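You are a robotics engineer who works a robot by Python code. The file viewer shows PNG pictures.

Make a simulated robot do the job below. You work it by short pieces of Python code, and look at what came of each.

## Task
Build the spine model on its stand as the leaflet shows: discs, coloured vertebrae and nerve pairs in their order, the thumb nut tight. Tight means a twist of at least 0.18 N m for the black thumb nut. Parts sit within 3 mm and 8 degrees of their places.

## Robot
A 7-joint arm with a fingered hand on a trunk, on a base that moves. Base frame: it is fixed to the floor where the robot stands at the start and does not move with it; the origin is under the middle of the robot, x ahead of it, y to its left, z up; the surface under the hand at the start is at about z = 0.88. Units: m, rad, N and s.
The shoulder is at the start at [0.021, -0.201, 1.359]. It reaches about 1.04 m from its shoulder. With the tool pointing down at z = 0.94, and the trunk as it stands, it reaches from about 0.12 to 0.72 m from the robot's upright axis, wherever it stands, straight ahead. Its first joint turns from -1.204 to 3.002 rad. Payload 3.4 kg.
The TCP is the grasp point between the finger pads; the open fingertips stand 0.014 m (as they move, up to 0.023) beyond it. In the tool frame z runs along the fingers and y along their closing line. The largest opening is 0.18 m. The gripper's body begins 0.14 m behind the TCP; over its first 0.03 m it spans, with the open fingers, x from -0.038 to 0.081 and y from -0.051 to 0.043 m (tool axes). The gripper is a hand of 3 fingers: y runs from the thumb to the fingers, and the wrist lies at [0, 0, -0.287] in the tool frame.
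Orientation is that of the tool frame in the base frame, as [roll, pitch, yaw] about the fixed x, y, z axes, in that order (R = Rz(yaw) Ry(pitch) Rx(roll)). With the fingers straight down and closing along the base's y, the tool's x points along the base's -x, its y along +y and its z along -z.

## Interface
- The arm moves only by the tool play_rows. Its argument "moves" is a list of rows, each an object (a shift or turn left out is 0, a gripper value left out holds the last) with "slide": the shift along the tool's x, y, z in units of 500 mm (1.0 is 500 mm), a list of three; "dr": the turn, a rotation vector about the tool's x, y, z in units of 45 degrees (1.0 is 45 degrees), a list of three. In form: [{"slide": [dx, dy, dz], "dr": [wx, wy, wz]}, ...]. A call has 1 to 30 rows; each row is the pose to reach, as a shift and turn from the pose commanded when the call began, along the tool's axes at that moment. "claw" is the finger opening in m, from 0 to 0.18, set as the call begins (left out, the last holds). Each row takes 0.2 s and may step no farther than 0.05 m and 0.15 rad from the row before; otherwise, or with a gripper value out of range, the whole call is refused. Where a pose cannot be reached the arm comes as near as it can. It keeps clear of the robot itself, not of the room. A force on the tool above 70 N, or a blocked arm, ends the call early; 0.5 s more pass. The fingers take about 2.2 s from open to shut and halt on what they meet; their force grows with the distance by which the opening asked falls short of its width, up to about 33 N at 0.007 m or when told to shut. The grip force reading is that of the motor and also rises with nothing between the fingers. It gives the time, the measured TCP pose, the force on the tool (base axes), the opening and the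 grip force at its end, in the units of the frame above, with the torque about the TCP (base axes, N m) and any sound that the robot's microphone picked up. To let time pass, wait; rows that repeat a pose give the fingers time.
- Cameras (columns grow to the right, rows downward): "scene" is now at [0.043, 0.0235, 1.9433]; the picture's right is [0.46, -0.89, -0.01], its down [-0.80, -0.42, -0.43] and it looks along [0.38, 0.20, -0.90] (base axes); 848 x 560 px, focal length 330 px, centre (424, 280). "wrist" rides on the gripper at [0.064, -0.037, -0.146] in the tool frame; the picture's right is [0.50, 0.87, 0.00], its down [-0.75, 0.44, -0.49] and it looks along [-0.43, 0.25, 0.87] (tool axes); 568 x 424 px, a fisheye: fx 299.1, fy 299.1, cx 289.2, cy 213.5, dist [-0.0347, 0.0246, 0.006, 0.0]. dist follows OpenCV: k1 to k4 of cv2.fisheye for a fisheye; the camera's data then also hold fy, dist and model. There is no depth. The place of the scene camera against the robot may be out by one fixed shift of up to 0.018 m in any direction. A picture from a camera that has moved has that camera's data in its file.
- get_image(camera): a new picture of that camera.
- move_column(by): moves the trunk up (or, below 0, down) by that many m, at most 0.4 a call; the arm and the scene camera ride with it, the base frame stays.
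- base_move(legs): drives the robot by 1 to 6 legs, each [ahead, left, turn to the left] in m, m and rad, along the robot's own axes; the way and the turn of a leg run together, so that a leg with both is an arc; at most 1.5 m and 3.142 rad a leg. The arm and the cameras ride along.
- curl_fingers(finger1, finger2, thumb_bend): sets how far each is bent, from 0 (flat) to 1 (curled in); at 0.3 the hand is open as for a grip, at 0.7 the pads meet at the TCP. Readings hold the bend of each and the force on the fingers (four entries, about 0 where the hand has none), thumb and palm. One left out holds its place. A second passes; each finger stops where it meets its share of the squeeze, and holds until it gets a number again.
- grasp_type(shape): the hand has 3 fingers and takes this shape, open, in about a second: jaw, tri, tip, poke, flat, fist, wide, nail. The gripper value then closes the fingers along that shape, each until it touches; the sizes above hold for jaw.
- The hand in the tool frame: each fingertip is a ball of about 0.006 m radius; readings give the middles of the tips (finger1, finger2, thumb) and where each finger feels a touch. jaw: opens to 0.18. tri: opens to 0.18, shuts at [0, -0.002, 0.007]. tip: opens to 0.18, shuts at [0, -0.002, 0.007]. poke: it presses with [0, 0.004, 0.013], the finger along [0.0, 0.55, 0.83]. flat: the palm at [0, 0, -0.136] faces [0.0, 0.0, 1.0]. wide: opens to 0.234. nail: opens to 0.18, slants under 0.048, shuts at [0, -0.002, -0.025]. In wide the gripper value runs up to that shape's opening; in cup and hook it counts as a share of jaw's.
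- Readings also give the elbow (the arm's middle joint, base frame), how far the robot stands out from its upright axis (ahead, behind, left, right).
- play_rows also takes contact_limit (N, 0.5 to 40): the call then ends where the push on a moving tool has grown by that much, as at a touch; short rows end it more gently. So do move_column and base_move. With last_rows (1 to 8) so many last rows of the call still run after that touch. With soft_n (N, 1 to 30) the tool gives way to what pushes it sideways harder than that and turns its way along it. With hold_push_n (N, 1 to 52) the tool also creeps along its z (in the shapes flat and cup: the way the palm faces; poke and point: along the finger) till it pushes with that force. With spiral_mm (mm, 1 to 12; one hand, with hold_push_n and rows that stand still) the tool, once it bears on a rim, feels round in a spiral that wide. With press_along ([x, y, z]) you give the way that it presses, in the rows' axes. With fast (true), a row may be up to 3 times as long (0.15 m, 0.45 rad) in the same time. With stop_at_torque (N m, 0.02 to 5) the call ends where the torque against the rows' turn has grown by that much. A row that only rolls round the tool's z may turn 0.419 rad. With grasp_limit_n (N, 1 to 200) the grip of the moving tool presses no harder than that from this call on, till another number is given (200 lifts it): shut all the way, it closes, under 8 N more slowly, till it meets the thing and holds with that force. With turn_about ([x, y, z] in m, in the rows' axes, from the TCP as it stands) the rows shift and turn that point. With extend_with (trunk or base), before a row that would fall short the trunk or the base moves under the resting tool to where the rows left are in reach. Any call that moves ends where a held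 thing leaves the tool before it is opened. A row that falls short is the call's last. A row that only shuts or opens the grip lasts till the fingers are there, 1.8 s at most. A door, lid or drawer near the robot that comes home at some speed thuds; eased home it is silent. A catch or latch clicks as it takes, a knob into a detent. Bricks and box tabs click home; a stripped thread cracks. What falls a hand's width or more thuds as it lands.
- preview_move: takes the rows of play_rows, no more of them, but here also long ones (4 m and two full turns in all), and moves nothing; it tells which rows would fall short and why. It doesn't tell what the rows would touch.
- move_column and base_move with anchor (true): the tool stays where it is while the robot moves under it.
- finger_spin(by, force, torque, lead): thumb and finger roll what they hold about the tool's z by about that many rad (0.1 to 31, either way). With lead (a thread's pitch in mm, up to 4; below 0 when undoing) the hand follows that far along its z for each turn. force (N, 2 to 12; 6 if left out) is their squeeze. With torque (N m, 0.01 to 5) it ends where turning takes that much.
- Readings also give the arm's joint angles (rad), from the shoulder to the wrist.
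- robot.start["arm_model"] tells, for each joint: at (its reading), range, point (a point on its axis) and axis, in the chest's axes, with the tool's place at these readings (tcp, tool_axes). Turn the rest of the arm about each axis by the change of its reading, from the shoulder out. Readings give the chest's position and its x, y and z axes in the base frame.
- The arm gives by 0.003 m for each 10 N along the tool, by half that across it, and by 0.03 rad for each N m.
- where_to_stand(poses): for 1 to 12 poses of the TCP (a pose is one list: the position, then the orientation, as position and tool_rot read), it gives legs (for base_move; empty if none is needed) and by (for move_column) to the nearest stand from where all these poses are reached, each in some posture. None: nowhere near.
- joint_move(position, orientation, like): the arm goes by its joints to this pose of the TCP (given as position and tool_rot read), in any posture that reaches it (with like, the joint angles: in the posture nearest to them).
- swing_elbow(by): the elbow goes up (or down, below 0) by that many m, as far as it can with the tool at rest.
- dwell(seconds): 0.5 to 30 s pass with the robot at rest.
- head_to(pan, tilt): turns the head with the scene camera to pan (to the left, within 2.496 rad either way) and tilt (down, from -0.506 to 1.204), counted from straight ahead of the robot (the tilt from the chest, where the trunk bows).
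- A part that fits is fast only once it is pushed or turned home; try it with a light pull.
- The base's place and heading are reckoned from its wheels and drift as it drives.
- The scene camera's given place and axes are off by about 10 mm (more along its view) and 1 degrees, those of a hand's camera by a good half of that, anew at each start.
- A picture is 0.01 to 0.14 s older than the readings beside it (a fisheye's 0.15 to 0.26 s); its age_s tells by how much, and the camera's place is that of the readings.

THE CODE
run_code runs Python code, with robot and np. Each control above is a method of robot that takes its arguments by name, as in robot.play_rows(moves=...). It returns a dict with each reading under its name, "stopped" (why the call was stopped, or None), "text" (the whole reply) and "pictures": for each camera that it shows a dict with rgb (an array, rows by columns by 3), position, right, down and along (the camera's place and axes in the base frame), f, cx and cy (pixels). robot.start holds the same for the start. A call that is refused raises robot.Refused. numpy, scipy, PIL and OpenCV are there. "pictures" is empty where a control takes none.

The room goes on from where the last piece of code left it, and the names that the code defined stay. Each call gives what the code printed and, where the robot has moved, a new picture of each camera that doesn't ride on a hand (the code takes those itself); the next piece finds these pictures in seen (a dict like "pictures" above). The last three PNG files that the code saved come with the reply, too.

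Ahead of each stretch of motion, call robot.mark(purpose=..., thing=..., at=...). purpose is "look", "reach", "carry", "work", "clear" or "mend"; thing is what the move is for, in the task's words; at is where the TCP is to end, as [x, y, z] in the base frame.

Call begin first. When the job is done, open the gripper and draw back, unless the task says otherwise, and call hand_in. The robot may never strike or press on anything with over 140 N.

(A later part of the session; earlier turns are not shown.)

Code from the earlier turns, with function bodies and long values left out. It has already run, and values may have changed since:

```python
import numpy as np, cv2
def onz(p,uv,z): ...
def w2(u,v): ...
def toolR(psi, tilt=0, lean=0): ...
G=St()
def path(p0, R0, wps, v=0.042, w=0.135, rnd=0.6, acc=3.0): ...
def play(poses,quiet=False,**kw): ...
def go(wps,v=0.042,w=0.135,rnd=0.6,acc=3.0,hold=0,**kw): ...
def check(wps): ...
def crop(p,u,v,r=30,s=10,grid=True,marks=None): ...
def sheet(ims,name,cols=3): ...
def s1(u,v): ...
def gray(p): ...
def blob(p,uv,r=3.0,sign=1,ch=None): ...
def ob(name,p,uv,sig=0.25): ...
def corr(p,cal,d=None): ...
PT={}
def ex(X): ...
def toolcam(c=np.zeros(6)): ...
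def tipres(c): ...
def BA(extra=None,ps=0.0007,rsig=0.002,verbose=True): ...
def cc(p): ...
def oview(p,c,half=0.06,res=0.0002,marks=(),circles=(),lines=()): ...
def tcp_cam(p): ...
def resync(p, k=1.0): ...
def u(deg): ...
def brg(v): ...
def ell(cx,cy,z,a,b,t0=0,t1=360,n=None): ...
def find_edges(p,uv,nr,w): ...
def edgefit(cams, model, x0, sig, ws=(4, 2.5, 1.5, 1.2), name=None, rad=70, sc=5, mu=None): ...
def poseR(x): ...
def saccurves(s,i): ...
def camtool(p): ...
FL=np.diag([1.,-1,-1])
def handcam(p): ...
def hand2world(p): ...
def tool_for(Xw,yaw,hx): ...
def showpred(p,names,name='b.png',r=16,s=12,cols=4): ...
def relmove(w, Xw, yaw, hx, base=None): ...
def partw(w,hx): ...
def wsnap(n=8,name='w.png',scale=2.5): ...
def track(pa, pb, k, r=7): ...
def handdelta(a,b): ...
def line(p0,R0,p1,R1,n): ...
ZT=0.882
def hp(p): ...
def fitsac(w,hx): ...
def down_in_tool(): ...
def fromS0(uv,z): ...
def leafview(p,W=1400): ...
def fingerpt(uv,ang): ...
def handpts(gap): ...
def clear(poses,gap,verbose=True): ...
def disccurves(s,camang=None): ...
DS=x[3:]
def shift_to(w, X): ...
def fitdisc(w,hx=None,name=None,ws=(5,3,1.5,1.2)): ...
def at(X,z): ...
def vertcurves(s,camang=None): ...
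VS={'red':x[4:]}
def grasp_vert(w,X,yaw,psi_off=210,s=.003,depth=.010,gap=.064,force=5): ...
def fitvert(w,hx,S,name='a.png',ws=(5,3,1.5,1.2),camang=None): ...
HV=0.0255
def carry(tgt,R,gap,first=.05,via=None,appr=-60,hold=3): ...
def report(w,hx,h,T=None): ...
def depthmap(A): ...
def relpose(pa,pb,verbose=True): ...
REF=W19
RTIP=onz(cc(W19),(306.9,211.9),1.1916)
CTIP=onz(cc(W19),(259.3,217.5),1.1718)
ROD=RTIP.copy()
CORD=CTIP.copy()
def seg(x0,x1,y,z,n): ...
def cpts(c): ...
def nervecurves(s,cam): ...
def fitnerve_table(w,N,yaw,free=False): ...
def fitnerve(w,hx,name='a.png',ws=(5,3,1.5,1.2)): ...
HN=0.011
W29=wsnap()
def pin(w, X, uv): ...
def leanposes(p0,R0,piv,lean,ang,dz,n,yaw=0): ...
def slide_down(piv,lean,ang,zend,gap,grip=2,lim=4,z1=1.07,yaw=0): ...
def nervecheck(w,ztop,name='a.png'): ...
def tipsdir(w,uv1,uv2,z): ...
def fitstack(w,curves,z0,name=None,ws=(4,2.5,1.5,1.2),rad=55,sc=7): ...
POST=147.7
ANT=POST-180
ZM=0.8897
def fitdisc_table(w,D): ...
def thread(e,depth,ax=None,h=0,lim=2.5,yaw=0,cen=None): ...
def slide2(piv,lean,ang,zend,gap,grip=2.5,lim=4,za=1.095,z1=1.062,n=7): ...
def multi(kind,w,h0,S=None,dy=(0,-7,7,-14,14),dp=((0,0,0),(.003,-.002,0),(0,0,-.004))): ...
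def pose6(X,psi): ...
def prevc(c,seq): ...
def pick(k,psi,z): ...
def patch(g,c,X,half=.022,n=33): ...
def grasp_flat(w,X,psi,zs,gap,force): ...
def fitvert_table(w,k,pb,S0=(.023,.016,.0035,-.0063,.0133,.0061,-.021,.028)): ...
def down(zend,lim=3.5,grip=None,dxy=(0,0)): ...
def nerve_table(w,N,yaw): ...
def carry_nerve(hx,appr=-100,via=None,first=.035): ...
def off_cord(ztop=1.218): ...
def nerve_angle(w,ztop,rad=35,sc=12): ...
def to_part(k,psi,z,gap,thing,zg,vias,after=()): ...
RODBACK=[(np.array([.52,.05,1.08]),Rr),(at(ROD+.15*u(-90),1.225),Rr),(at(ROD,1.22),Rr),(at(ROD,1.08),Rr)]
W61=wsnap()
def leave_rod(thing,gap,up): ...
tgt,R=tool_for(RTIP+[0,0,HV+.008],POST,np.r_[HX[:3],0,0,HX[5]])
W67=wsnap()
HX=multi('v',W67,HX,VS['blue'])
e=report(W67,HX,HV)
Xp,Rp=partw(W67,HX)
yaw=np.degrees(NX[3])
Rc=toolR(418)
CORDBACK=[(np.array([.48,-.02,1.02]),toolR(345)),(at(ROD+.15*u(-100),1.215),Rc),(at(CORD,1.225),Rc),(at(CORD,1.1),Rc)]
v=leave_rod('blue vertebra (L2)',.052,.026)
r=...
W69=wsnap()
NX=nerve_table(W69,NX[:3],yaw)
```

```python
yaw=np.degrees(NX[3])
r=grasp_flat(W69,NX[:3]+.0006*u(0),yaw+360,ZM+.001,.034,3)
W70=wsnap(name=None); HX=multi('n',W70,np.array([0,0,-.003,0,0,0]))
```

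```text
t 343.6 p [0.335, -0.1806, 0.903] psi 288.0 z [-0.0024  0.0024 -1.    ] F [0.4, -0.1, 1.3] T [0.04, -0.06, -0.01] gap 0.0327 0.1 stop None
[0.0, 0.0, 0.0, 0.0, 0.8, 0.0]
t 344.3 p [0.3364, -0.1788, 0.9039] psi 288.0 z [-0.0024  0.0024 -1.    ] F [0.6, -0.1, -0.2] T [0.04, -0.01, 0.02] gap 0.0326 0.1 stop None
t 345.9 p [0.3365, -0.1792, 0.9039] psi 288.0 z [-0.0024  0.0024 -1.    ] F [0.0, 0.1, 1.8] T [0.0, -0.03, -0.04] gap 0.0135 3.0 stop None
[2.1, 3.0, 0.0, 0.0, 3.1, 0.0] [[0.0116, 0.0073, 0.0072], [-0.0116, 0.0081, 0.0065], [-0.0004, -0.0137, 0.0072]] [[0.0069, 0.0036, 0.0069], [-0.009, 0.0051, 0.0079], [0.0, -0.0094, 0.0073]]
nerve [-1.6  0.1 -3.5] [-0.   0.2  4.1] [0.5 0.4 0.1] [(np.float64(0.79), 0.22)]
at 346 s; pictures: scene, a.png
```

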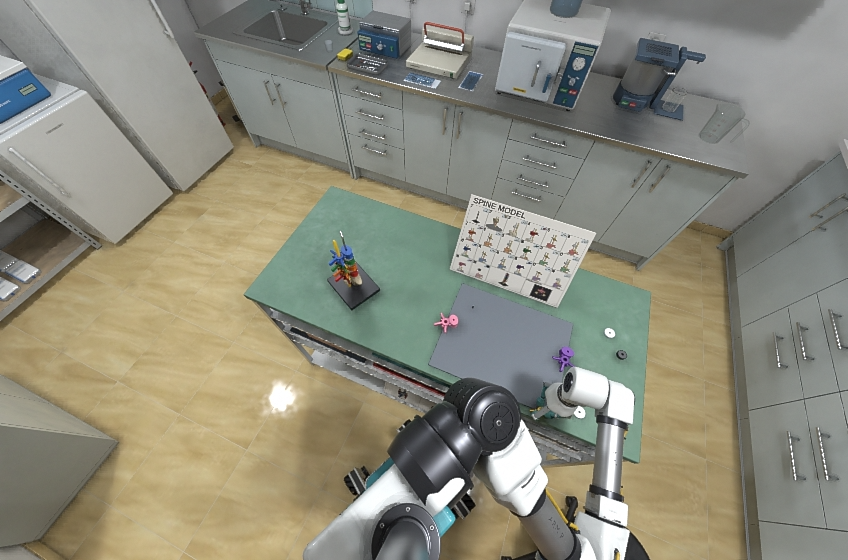

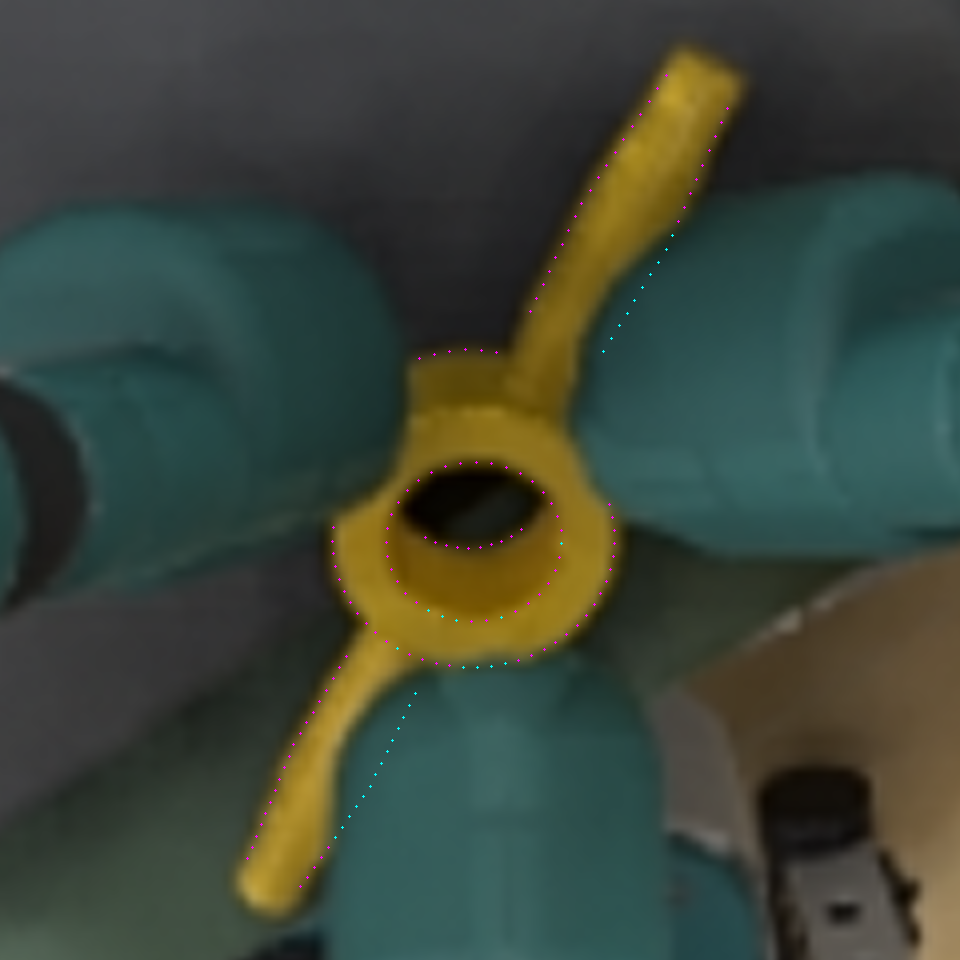

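```python
robot.mark(purpose='carry',thing='nerve pair 4',at=[float(CORD[0]),float(CORD[1]),1.108])
r=carry_nerve(HX,via=[(np.array([.47,-.03,1.01]),toolR(330))],first=.03)
W71=wsnap(); HX=multi('n',W71,HX); relpose(W29,W71); e=report(W71,HX,HN,CTIP)
showpred(W71,['RT','CT'])
```

```text
clear {'rod': 0.012, 'cord': 0.01, 'leaf': 0.272, 'table': 0.017}
every row is in reach 24
t 352.4 p [0.559, 0.5509, 1.1906] psi 53.7 z [-0.0015  0.0023 -1.    ] F [-0.7, -0.3, -0.6] T [-0.02, -0.05, -0.02] gap 0.0157 3.0 stop None
nerve [-1.3 -0.8 -3.3] [2.1 0.4 4. ] [0.6 0.5 0.1] [(np.float64(0.79), 0.23)]
relpose n 100 70 med 0.39 0.56 d [-2.2  1.  -1.5  1.   0.5 -1.8] sd [0.14 0.12 0.12 0.12 0.11 0.1 ]
offset [ 1.38 -2.72  3.3 ] axis [ 0.033 -0.018  0.999] yaw 57.6 hand-cmd [ 0.8 -2.7 -0.9]
RT [347.5 212.4]; CT [298.  176.4];
at 352 s; pictures: scene, w.png, a.png, b.png
```

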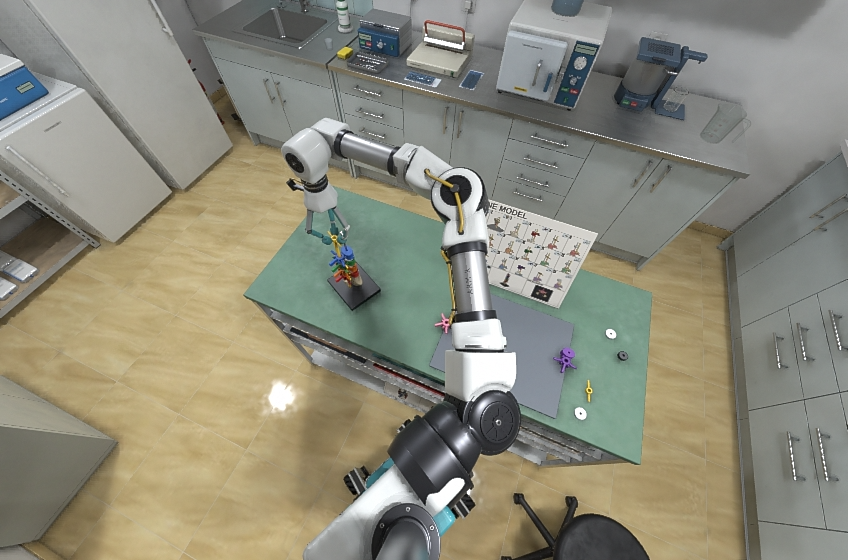

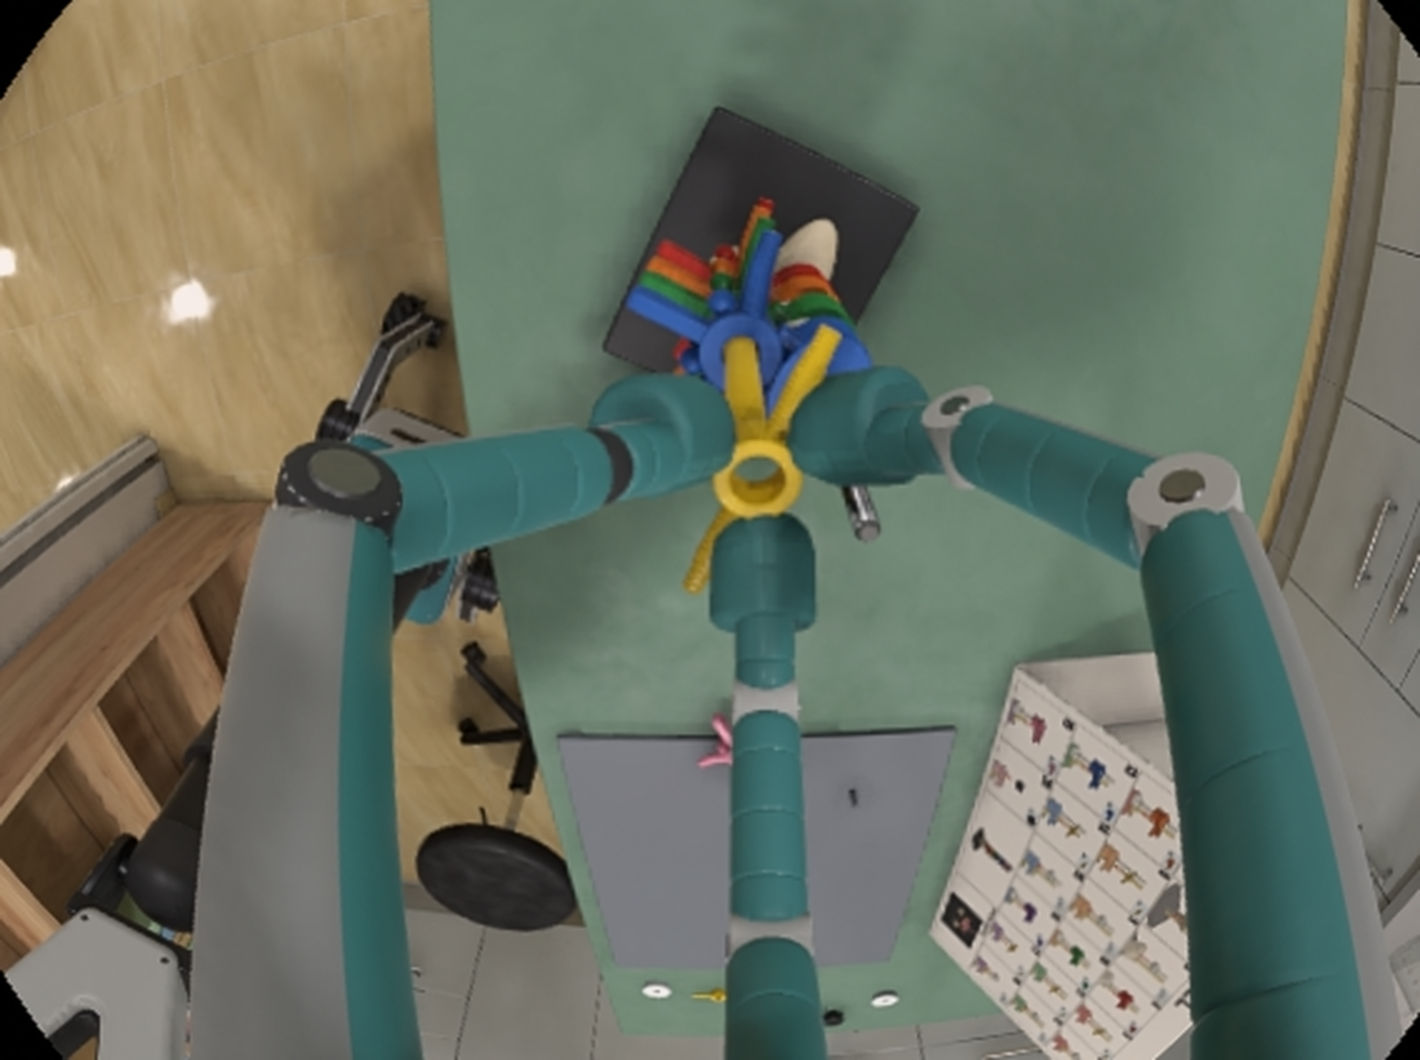

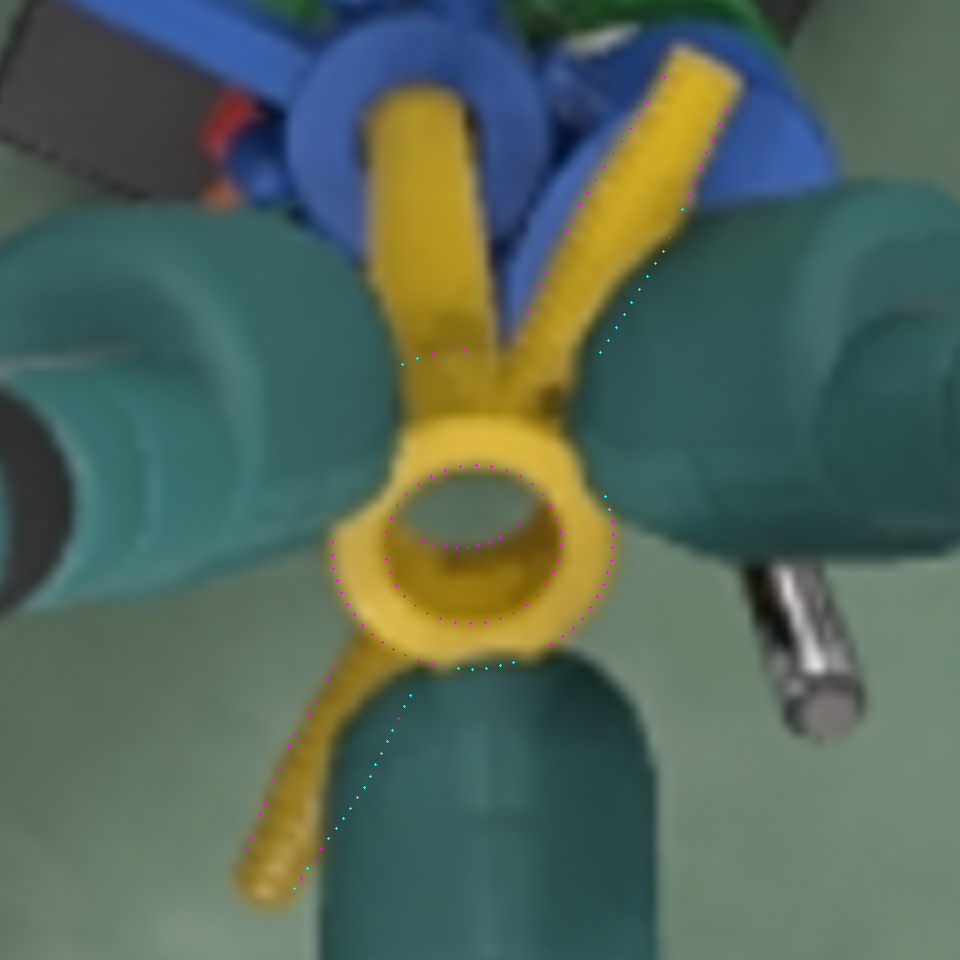

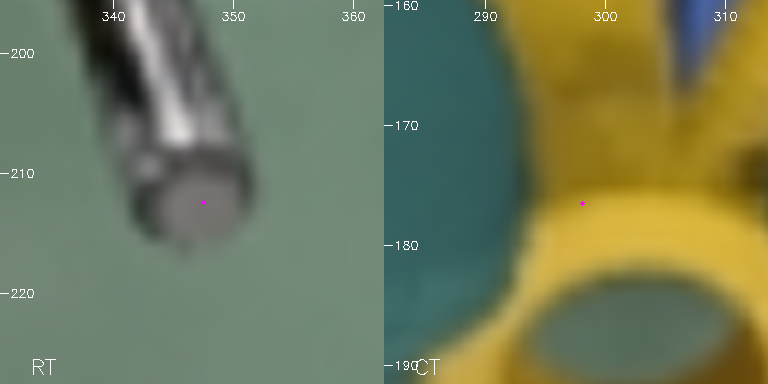

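```python
r=thread(e*[.9,.9,1],.02,yaw=-1.2)
if not r['stopped']: r=down(1.1075,lim=3,grip=2.5)
W72=wsnap(name=None)
Xn=multi('n',W72,HX);print(report(W72,Xn,HN,at(CORD,1.094)))
```

```text
t 354.6 p [0.5574, 0.5541, 1.1665] psi 52.6 z [-2.5e-03 -6.0e-04 -1.0e+00] F [0.3, -0.6, -0.3] T [0.0, 0.0, 0.01] gap 0.0161 2.8 stop None
t 357.7 p [0.5573, 0.5541, 1.108] psi 52.6 z [-2.5e-03 -6.0e-04 -1.0e+00] F [0.8, -0.4, 1.0] T [-0.01, -0.03, -0.02] gap 0.016 2.2 stop None
[2.8, 3.4, 0.0, 0.0, 2.5, 0.1]
nerve [-0.4  0.3 -1.1] [-0.5  3.3  2.5] [0.6 0.8 0.2] [(np.float64(0.6), 0.26)]
offset [-2.15  0.1   1.55] axis [0.031 0.05  0.998] yaw 55.1 hand-cmd [-1.2 -2.9  0.2]
[-2.15029827e-03  9.91156634e-05  1.54637206e-03]
at 358 s; pictures: scene, a.png
```

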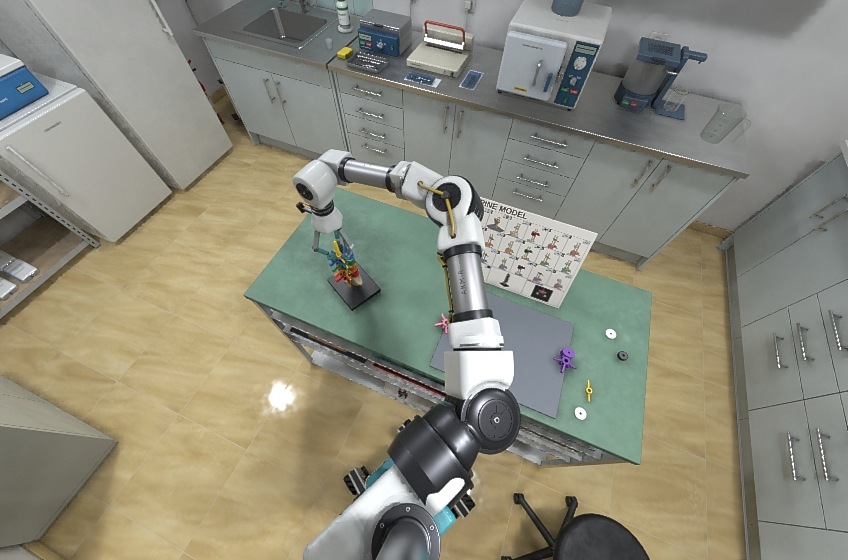

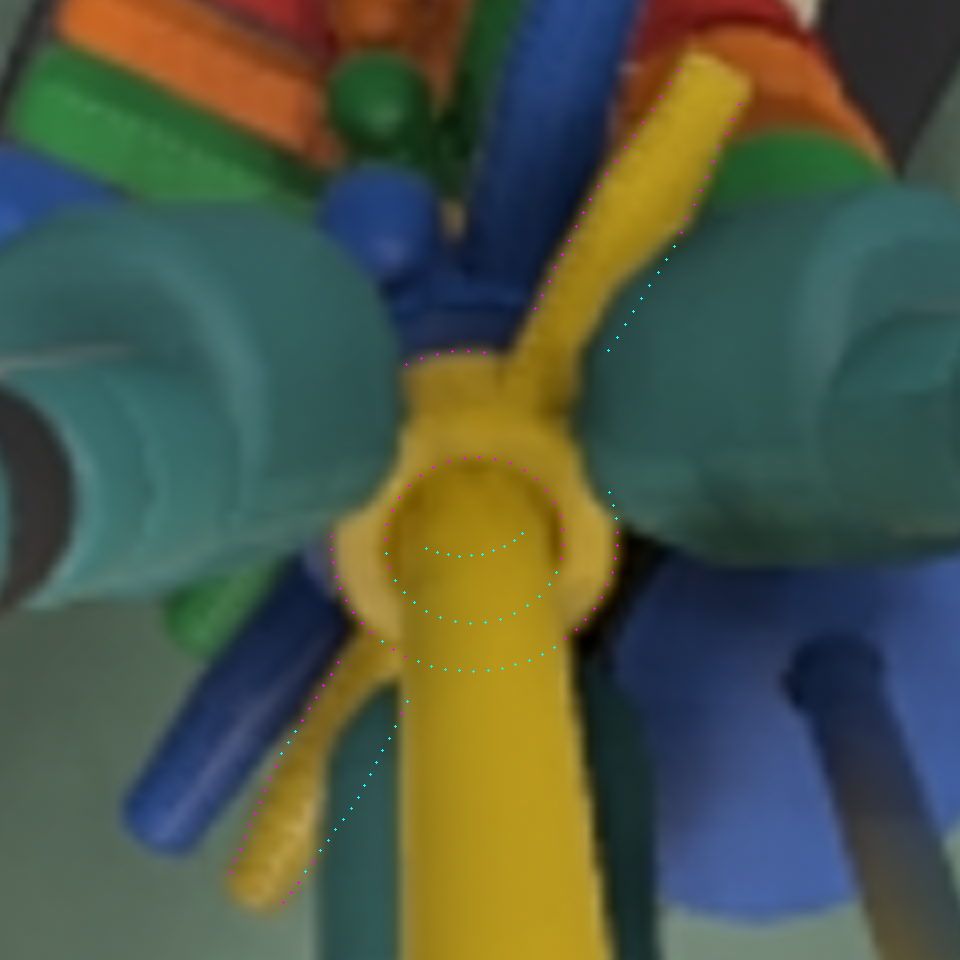

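```python
robot.mark(purpose='clear',thing='nerve pair 4',at=[float(CORD[0]),float(CORD[1]),1.218])
r=off_cord()
W73=wsnap();relpose(W29,W73)
x=nerve_angle(W73,1.1055,48,10)
```

```text
clear {'rod': 0.016, 'cord': 0.008, 'leaf': 0.409, 'table': 0.213}
t 360.8 p [0.5572, 0.5551, 1.2166] psi 52.6 z [-4.1e-03  6.0e-04 -1.0e+00] F [-0.7, 0.0, -0.2] T [-0.04, 0.03, -0.01] gap 0.034 0.1 stop None
relpose n 100 64 med 0.35 0.61 d [-1.5  3.  -1.5  1.   0.1 -0.6] sd [0.25 0.19 0.13 0.14 0.17 0.16]
fit 0.76 off [-0.1  0.6] z 1.1057 turn -3.9
at 361 s; pictures: scene, w.png, tmp.png
```

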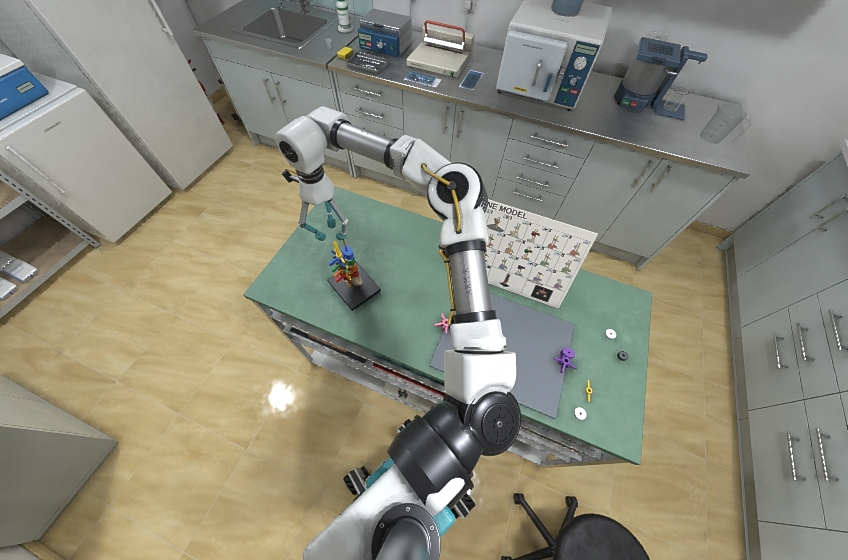

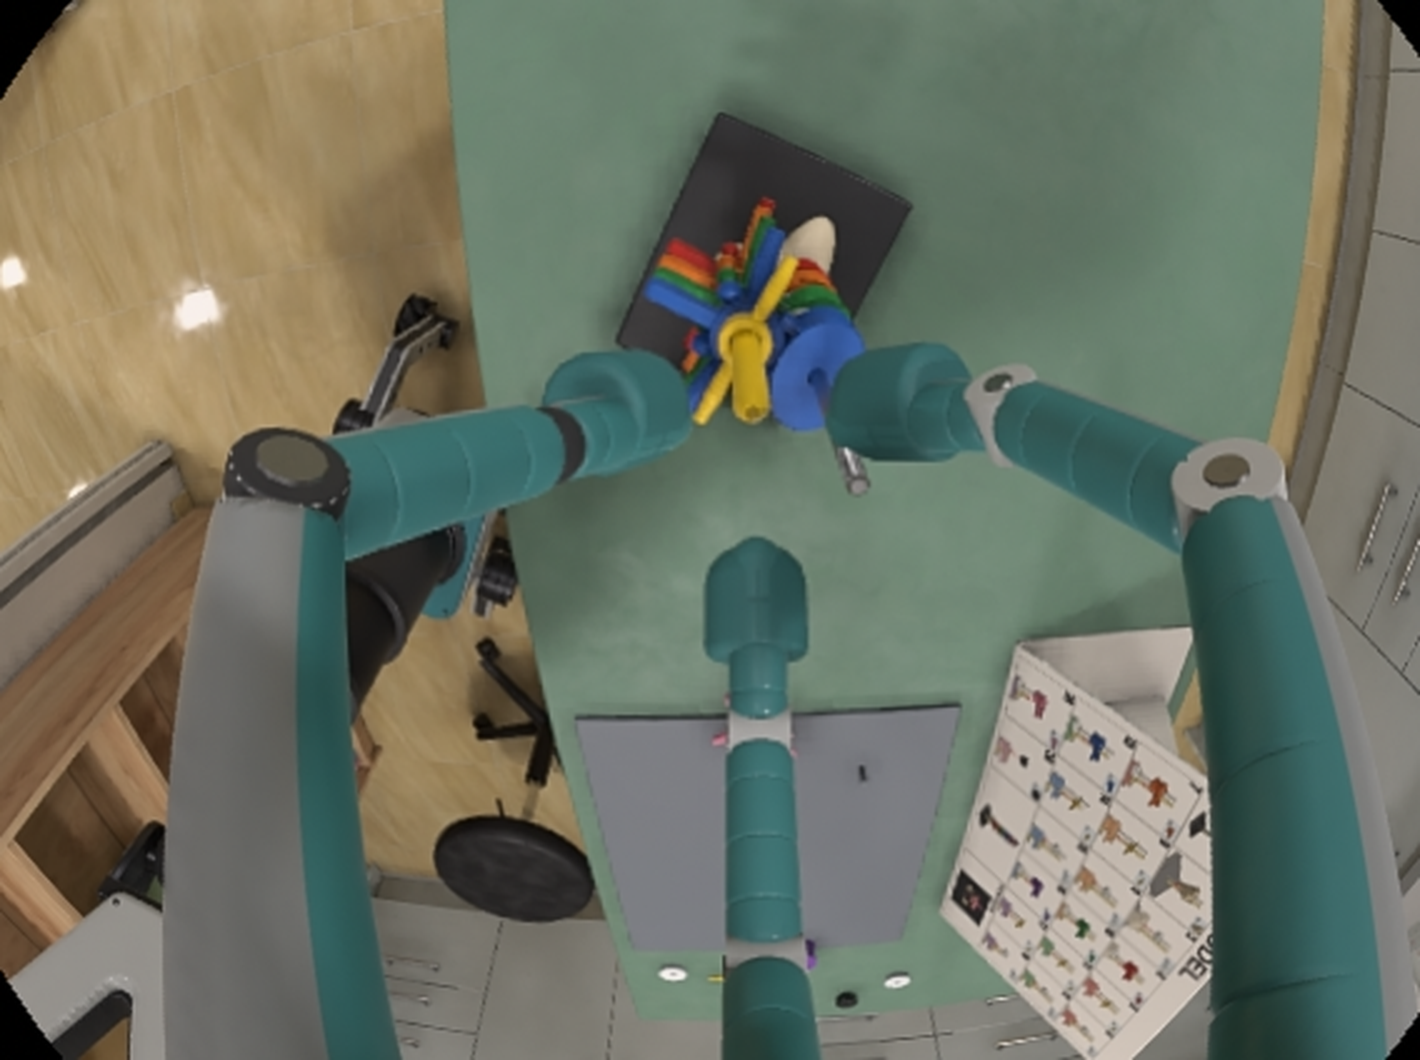

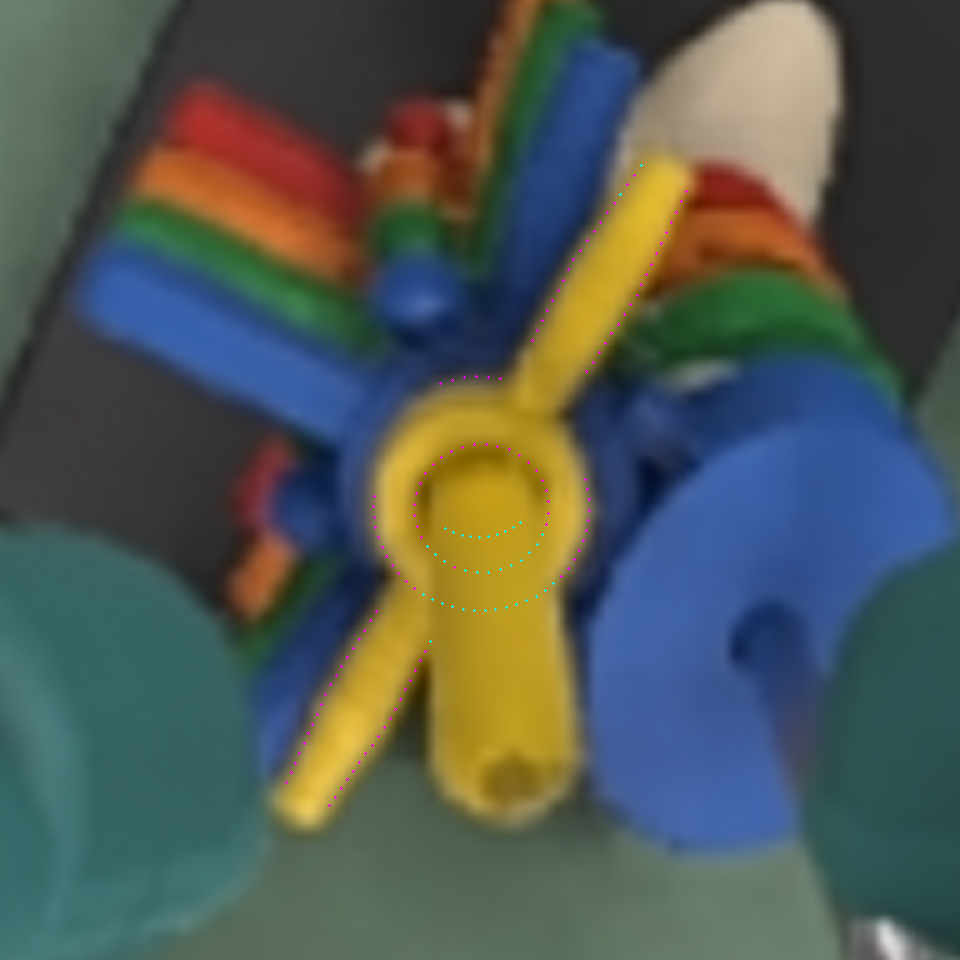

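```python
r=to_part('d5',340,.932,.05,'disc 5',.895,[(at(CORD+.1*u(-95),1.215),toolR(403)),(np.array([.49,-.04,1.03]),toolR(358))],RODBACK)
W74=wsnap();DX=fitdisc_table(W74,at(PT['d5'],.8907))
```

```text
clear {'rod': 0.017, 'cord': 0.041, 'leaf': 0.245, 'table': 0.037}
23 every row is in reach
t 366.9 p [0.3676, -0.2955, 0.9341] psi 340.2 z [-0.0057 -0.0039 -1.    ] F [0.3, -0.7, 0.2] T [0.0, 0.01, 0.02] gap 0.0508 0.0 stop None
[-1.079, -0.009, 1.578, 1.937, -2.04, 1.742, -1.473] [0.0146, -0.2441, 1.1769]
disc [ 0.3663 -0.2947  0.8904] [-0.0007 -0.0003 -0.0003] [(np.float64(0.96), 0.17)]
at 367 s; pictures: scene, w.png, a.png
```

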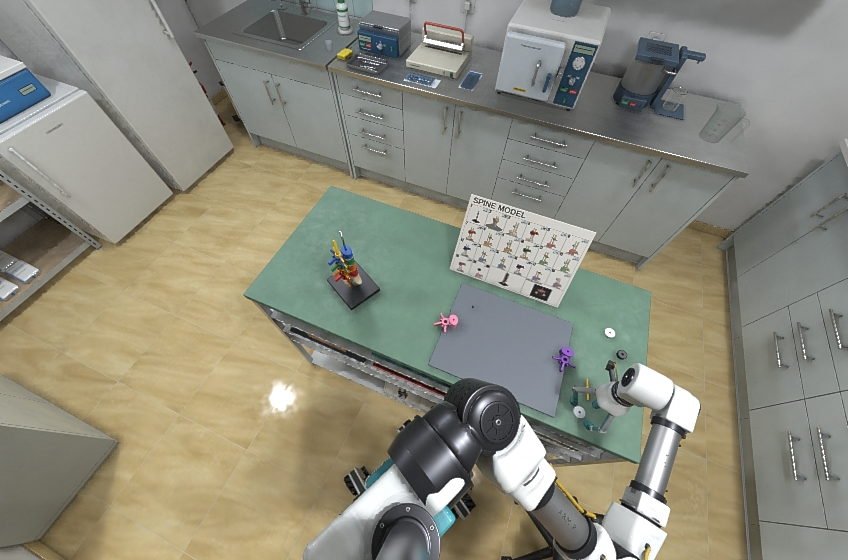

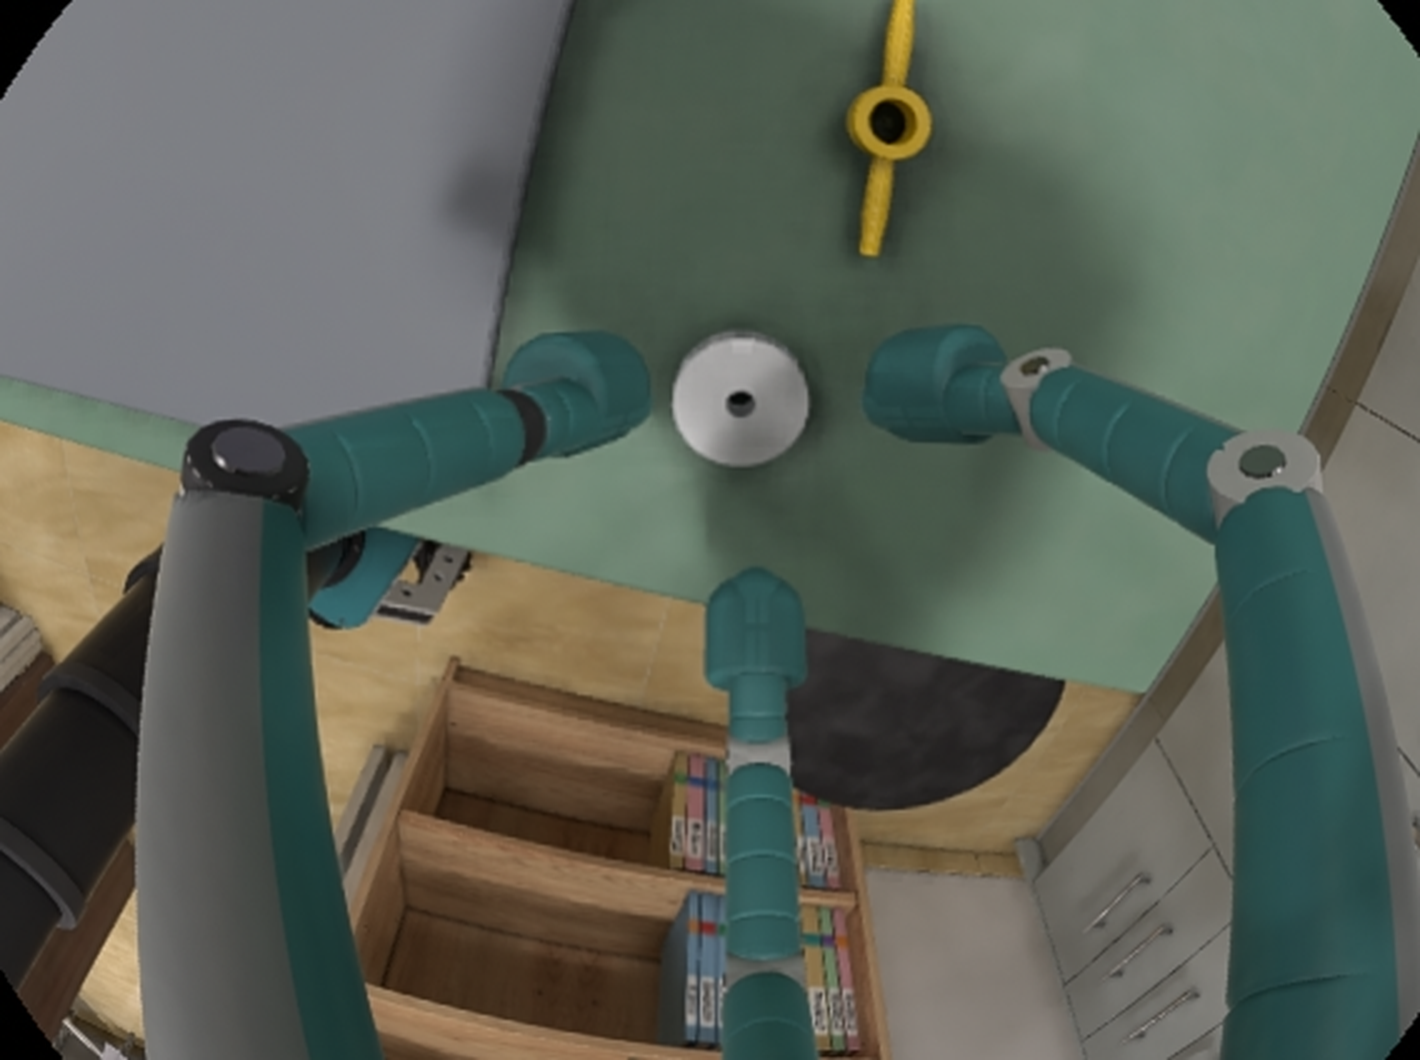

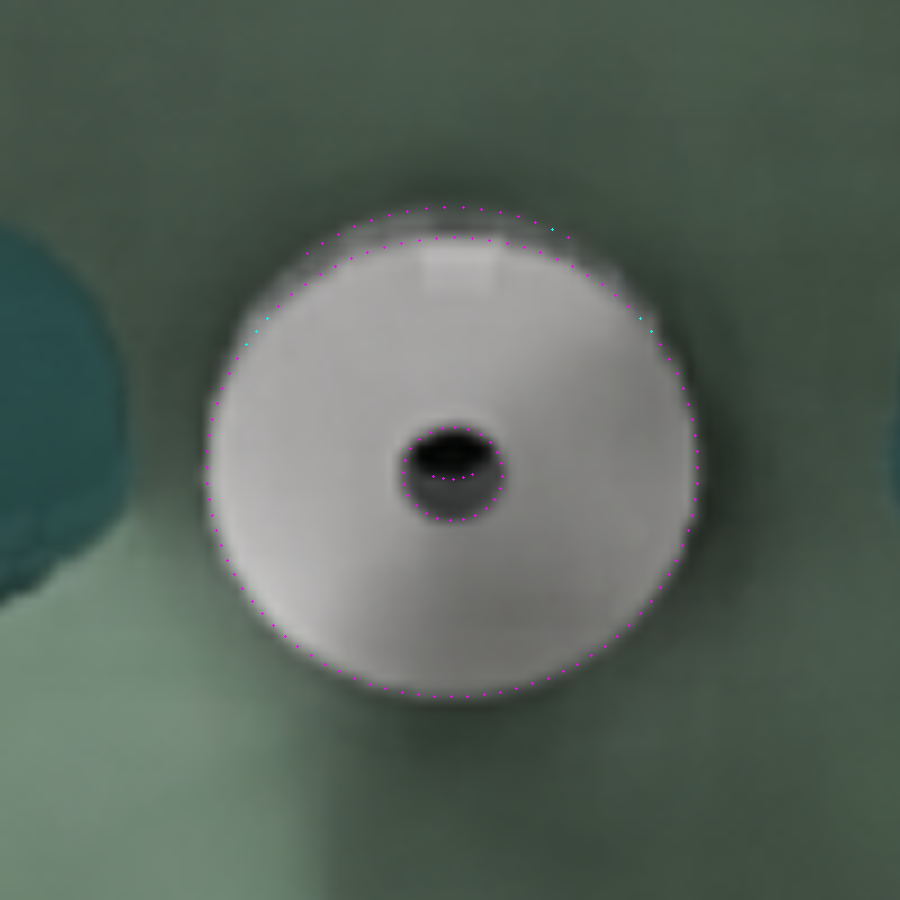

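```python
def disc_to_rod(name,via,zend):
    global HX,e
    R=toolR(ANT+30); tgt=RTIP+[0,0,.0145]-(R@FL)@HX[:3]
    robot.mark(purpose='carry',thing=name,at=[float(ROD[0]),float(ROD[1]),zend])
    r=carry(tgt,R,.031,first=.04,appr=-95,via=via)
    w=wsnap(); HX=fitdisc(w,HX); relpose(REF,w); e=report(w,HX,DS[2]);showpred(w,['RT','CT']);return w
r=grasp_flat(W74,DX,340,ZT+.0008,.048,4)
W75=wsnap(name=None); HX=fitdisc(W75,name='a.png')
f=r['finger forces']
if min(f[0],f[1],f[4])>2.3 and HX[2]>-.0062 and np.degrees(np.hypot(*HX[3:5]))<3:
    W76=disc_to_rod('disc 5',[(np.array([.48,-.04,1.04]),toolR(348))],1.114)
```

```text
t 368.4 p [0.367, -0.2925, 0.8943] psi 339.8 z [ 7.e-04 -9.e-04 -1.e+00] F [0.1, -0.3, 0.4] T [-0.02, 0.01, -0.04] gap 0.0493 0.0 stop None
[0.0, 0.0, 0.0, 0.0, 0.0, 0.1]
t 369.9 p [0.3671, -0.2925, 0.8943] psi 339.8 z [ 0.0026 -0.0016 -1.    ] F [0.7, -0.6, 0.5] T [0.02, 0.04, 0.02] gap 0.0314 3.8 stop None
[3.2, 3.2, 0.0, 0.0, 3.2, 0.1] [[0.0194, 0.0113, 0.0065], [-0.0192, 0.0107, 0.007], [0.0003, -0.0227, 0.0081]] [[0.0151, 0.0079, 0.0069], [-0.0149, 0.0085, 0.0069], [-0.0001, -0.017, 0.0084]]
disc [-0.2 -0.6 -5.3] [-0.   0.4] [0.5 0.4] [(np.float64(0.88), 0.14)]
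clear {'rod': 0.017, 'cord': 0.034, 'leaf': 0.267, 'table': 0.007}
every row is in reach 26
time_s: 374.6
position: [0.5592, 0.3308, 1.1993]
tool_rot: [3.136, 0.006, -0.063]
ft_force: [-0.7, 0.0, -0.2]
wrist_torque: [0.04, 0.0, 0.01]
finger_gap: 0.0148
finger_force: 0.1
shape: jaw
bend: [0.67, 0.68, 0.66]
finger forces: [0.0, 0.0, 0.1, 0.1, 0.0, 0.0]
fingertips: [[0.011, 0.0062, 0.0077], [-0.0104, 0.0059, 0.0072], [0.0002, -0.0141, 0.0067]]
joint angles: [-0.799, 1.923, 0.939, 1.707, -1.316, 1.648, -0.082]
elbow: [0.5365, -0.0168, 1.4601]
joints allow a turn about the tool's z of: [3.142, -2.793]
trunk travel left (down, up): [-0.467, 0.076]
robot x, y, heading: [-0.0099, 0.1541, 1.012]
stands out: [0.543, 0.287, 0.261, 0.638]
chest position: [-0.0019, 0.1482, 1.3608]
chest axes: [[0.5317, 0.8469, -0.003], [-0.8469, 0.5317, 0.0061], [0.0068, -0.0007, 1.0]]
head pan, tilt: [-0.719, 1.051]
heard: thud
stopped in row 22: the held thing left the tool; the commanded pose is now the measured one
t 374.6 p [0.5592, 0.3308, 1.1993] psi 356.4 z [-0.0063 -0.0052 -1.    ] F [-0.7, 0.0, -0.2] T [0.04, 0.0, 0.01] gap 0.0148 0.1 stop stopped in row 22: the held thing left the tool; the commanded pose is now the measured one
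disc [ 1.9 -1.8 -2.8] [-3.4  2.4] [1.7 1.4] [(np.float64(0.17), 0.36)]
relpose n 9 28 med 0.76 0.22 d [ 1.4 -0.7  0.3  1.5  0.6  1.4] sd [0.53 1.08 0.47 1.06 1.24 1.34]
offset [ -20.12 -207.02   -3.72] axis [0.053 0.066 0.996] yaw -3.6 hand-cmd [0.4 1.7 0.1]
RT [12.8 33.2]; CT [15.9 61.9];
at 375 s; pictures: scene, a.png, w.png, b.png
```

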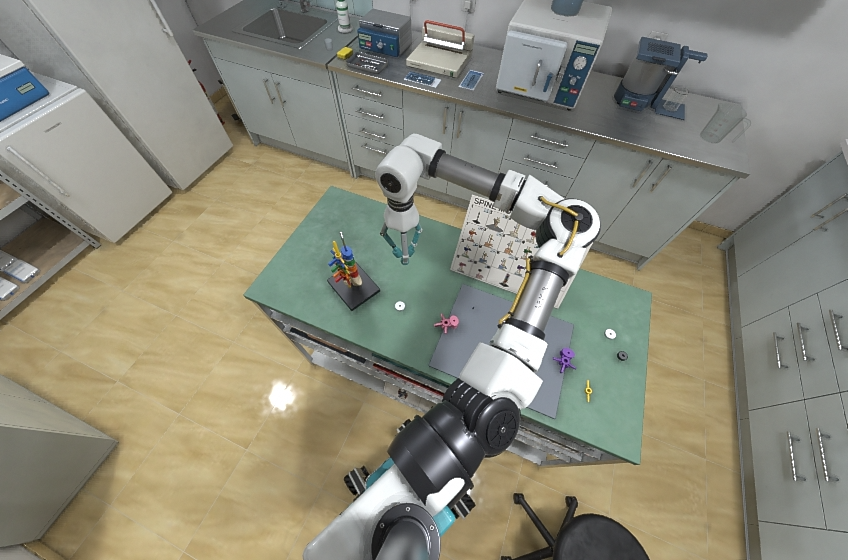

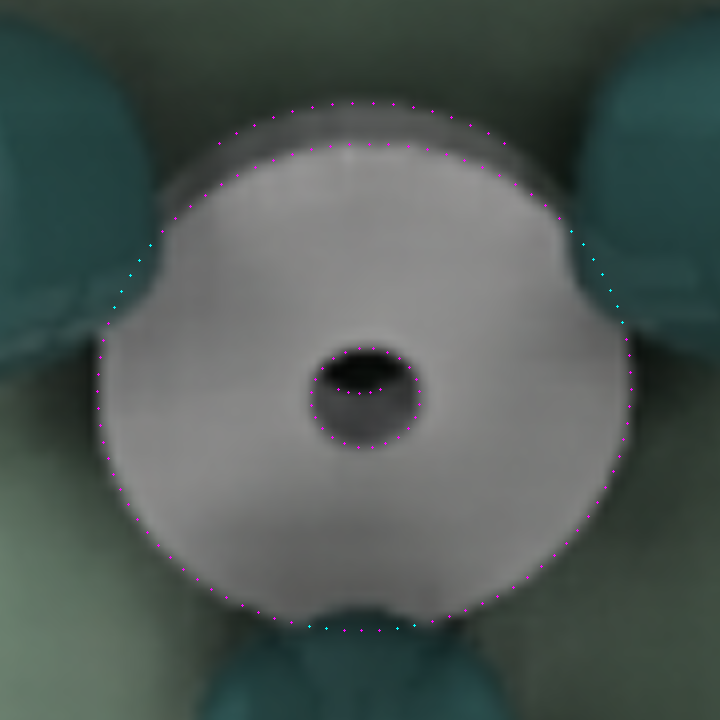

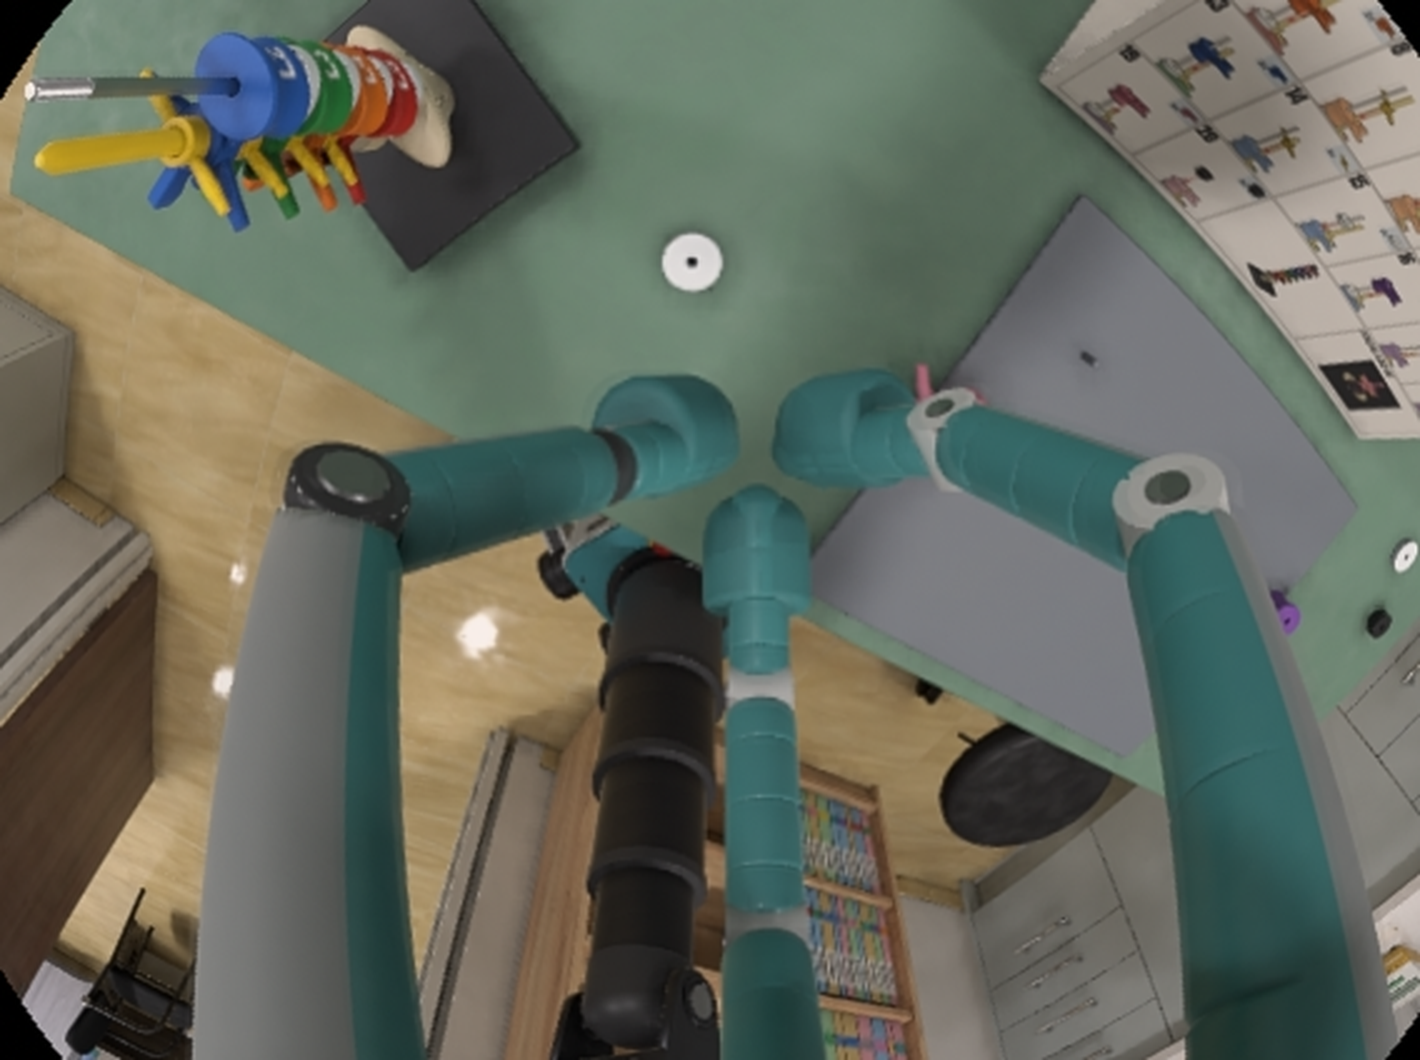

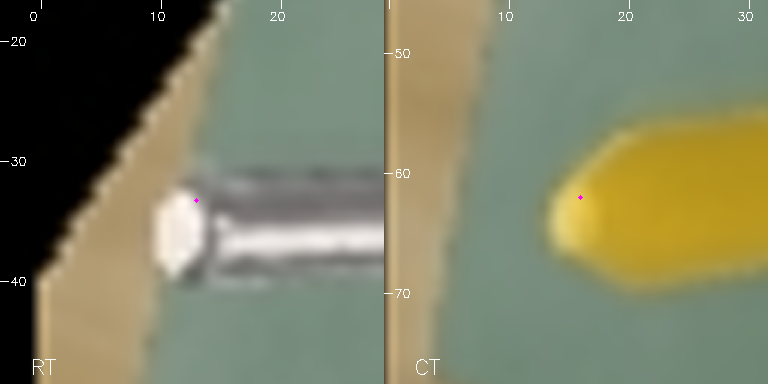

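```python
W76.pop('d',None)
D=onz(cc(W76),w2(692,262),.8907);DX=fitdisc_table(W76,D);PT['d5']=at(DX,.8907)
robot.mark(purpose='mend',thing='disc 5',at=[float(DX[0]),float(DX[1]),.895])
Rg=toolR(358);hov=at(DX,.925);wp=[(hov,Rg)];ps=path(G.pc,G.Rc,wp);c=clear(ps,.05);t=check(wp+[(at(DX,.894),Rg)]);print(t);assert c>.01 and t.startswith('every')
r=play(ps+[ps[-1]]*3,claw=.048)
W77=wsnap();DX=fitdisc_table(W77,at(DX,.8907))
```

```text
disc [0.5428 0.3512 0.891 ] [-0.0003 -0.0003  0.0003] [(np.float64(0.87), 0.21)]
clear {'rod': 0.108, 'cord': 0.116, 'leaf': 0.2, 'table': 0.03}
every row is in reach
t 378.4 p [0.5409, 0.3511, 0.924] psi 357.9 z [-1.0e-04 -3.6e-03 -1.0e+00] F [0.5, 0.0, -0.1] T [0.0, 0.0, -0.03] gap 0.0482 0.1 stop None
disc [0.5444 0.3528 0.8895] [ 0.0016  0.0016 -0.0012] [(np.float64(0.97), 0.17)]
at 378 s; pictures: scene, w.png, a.png
```

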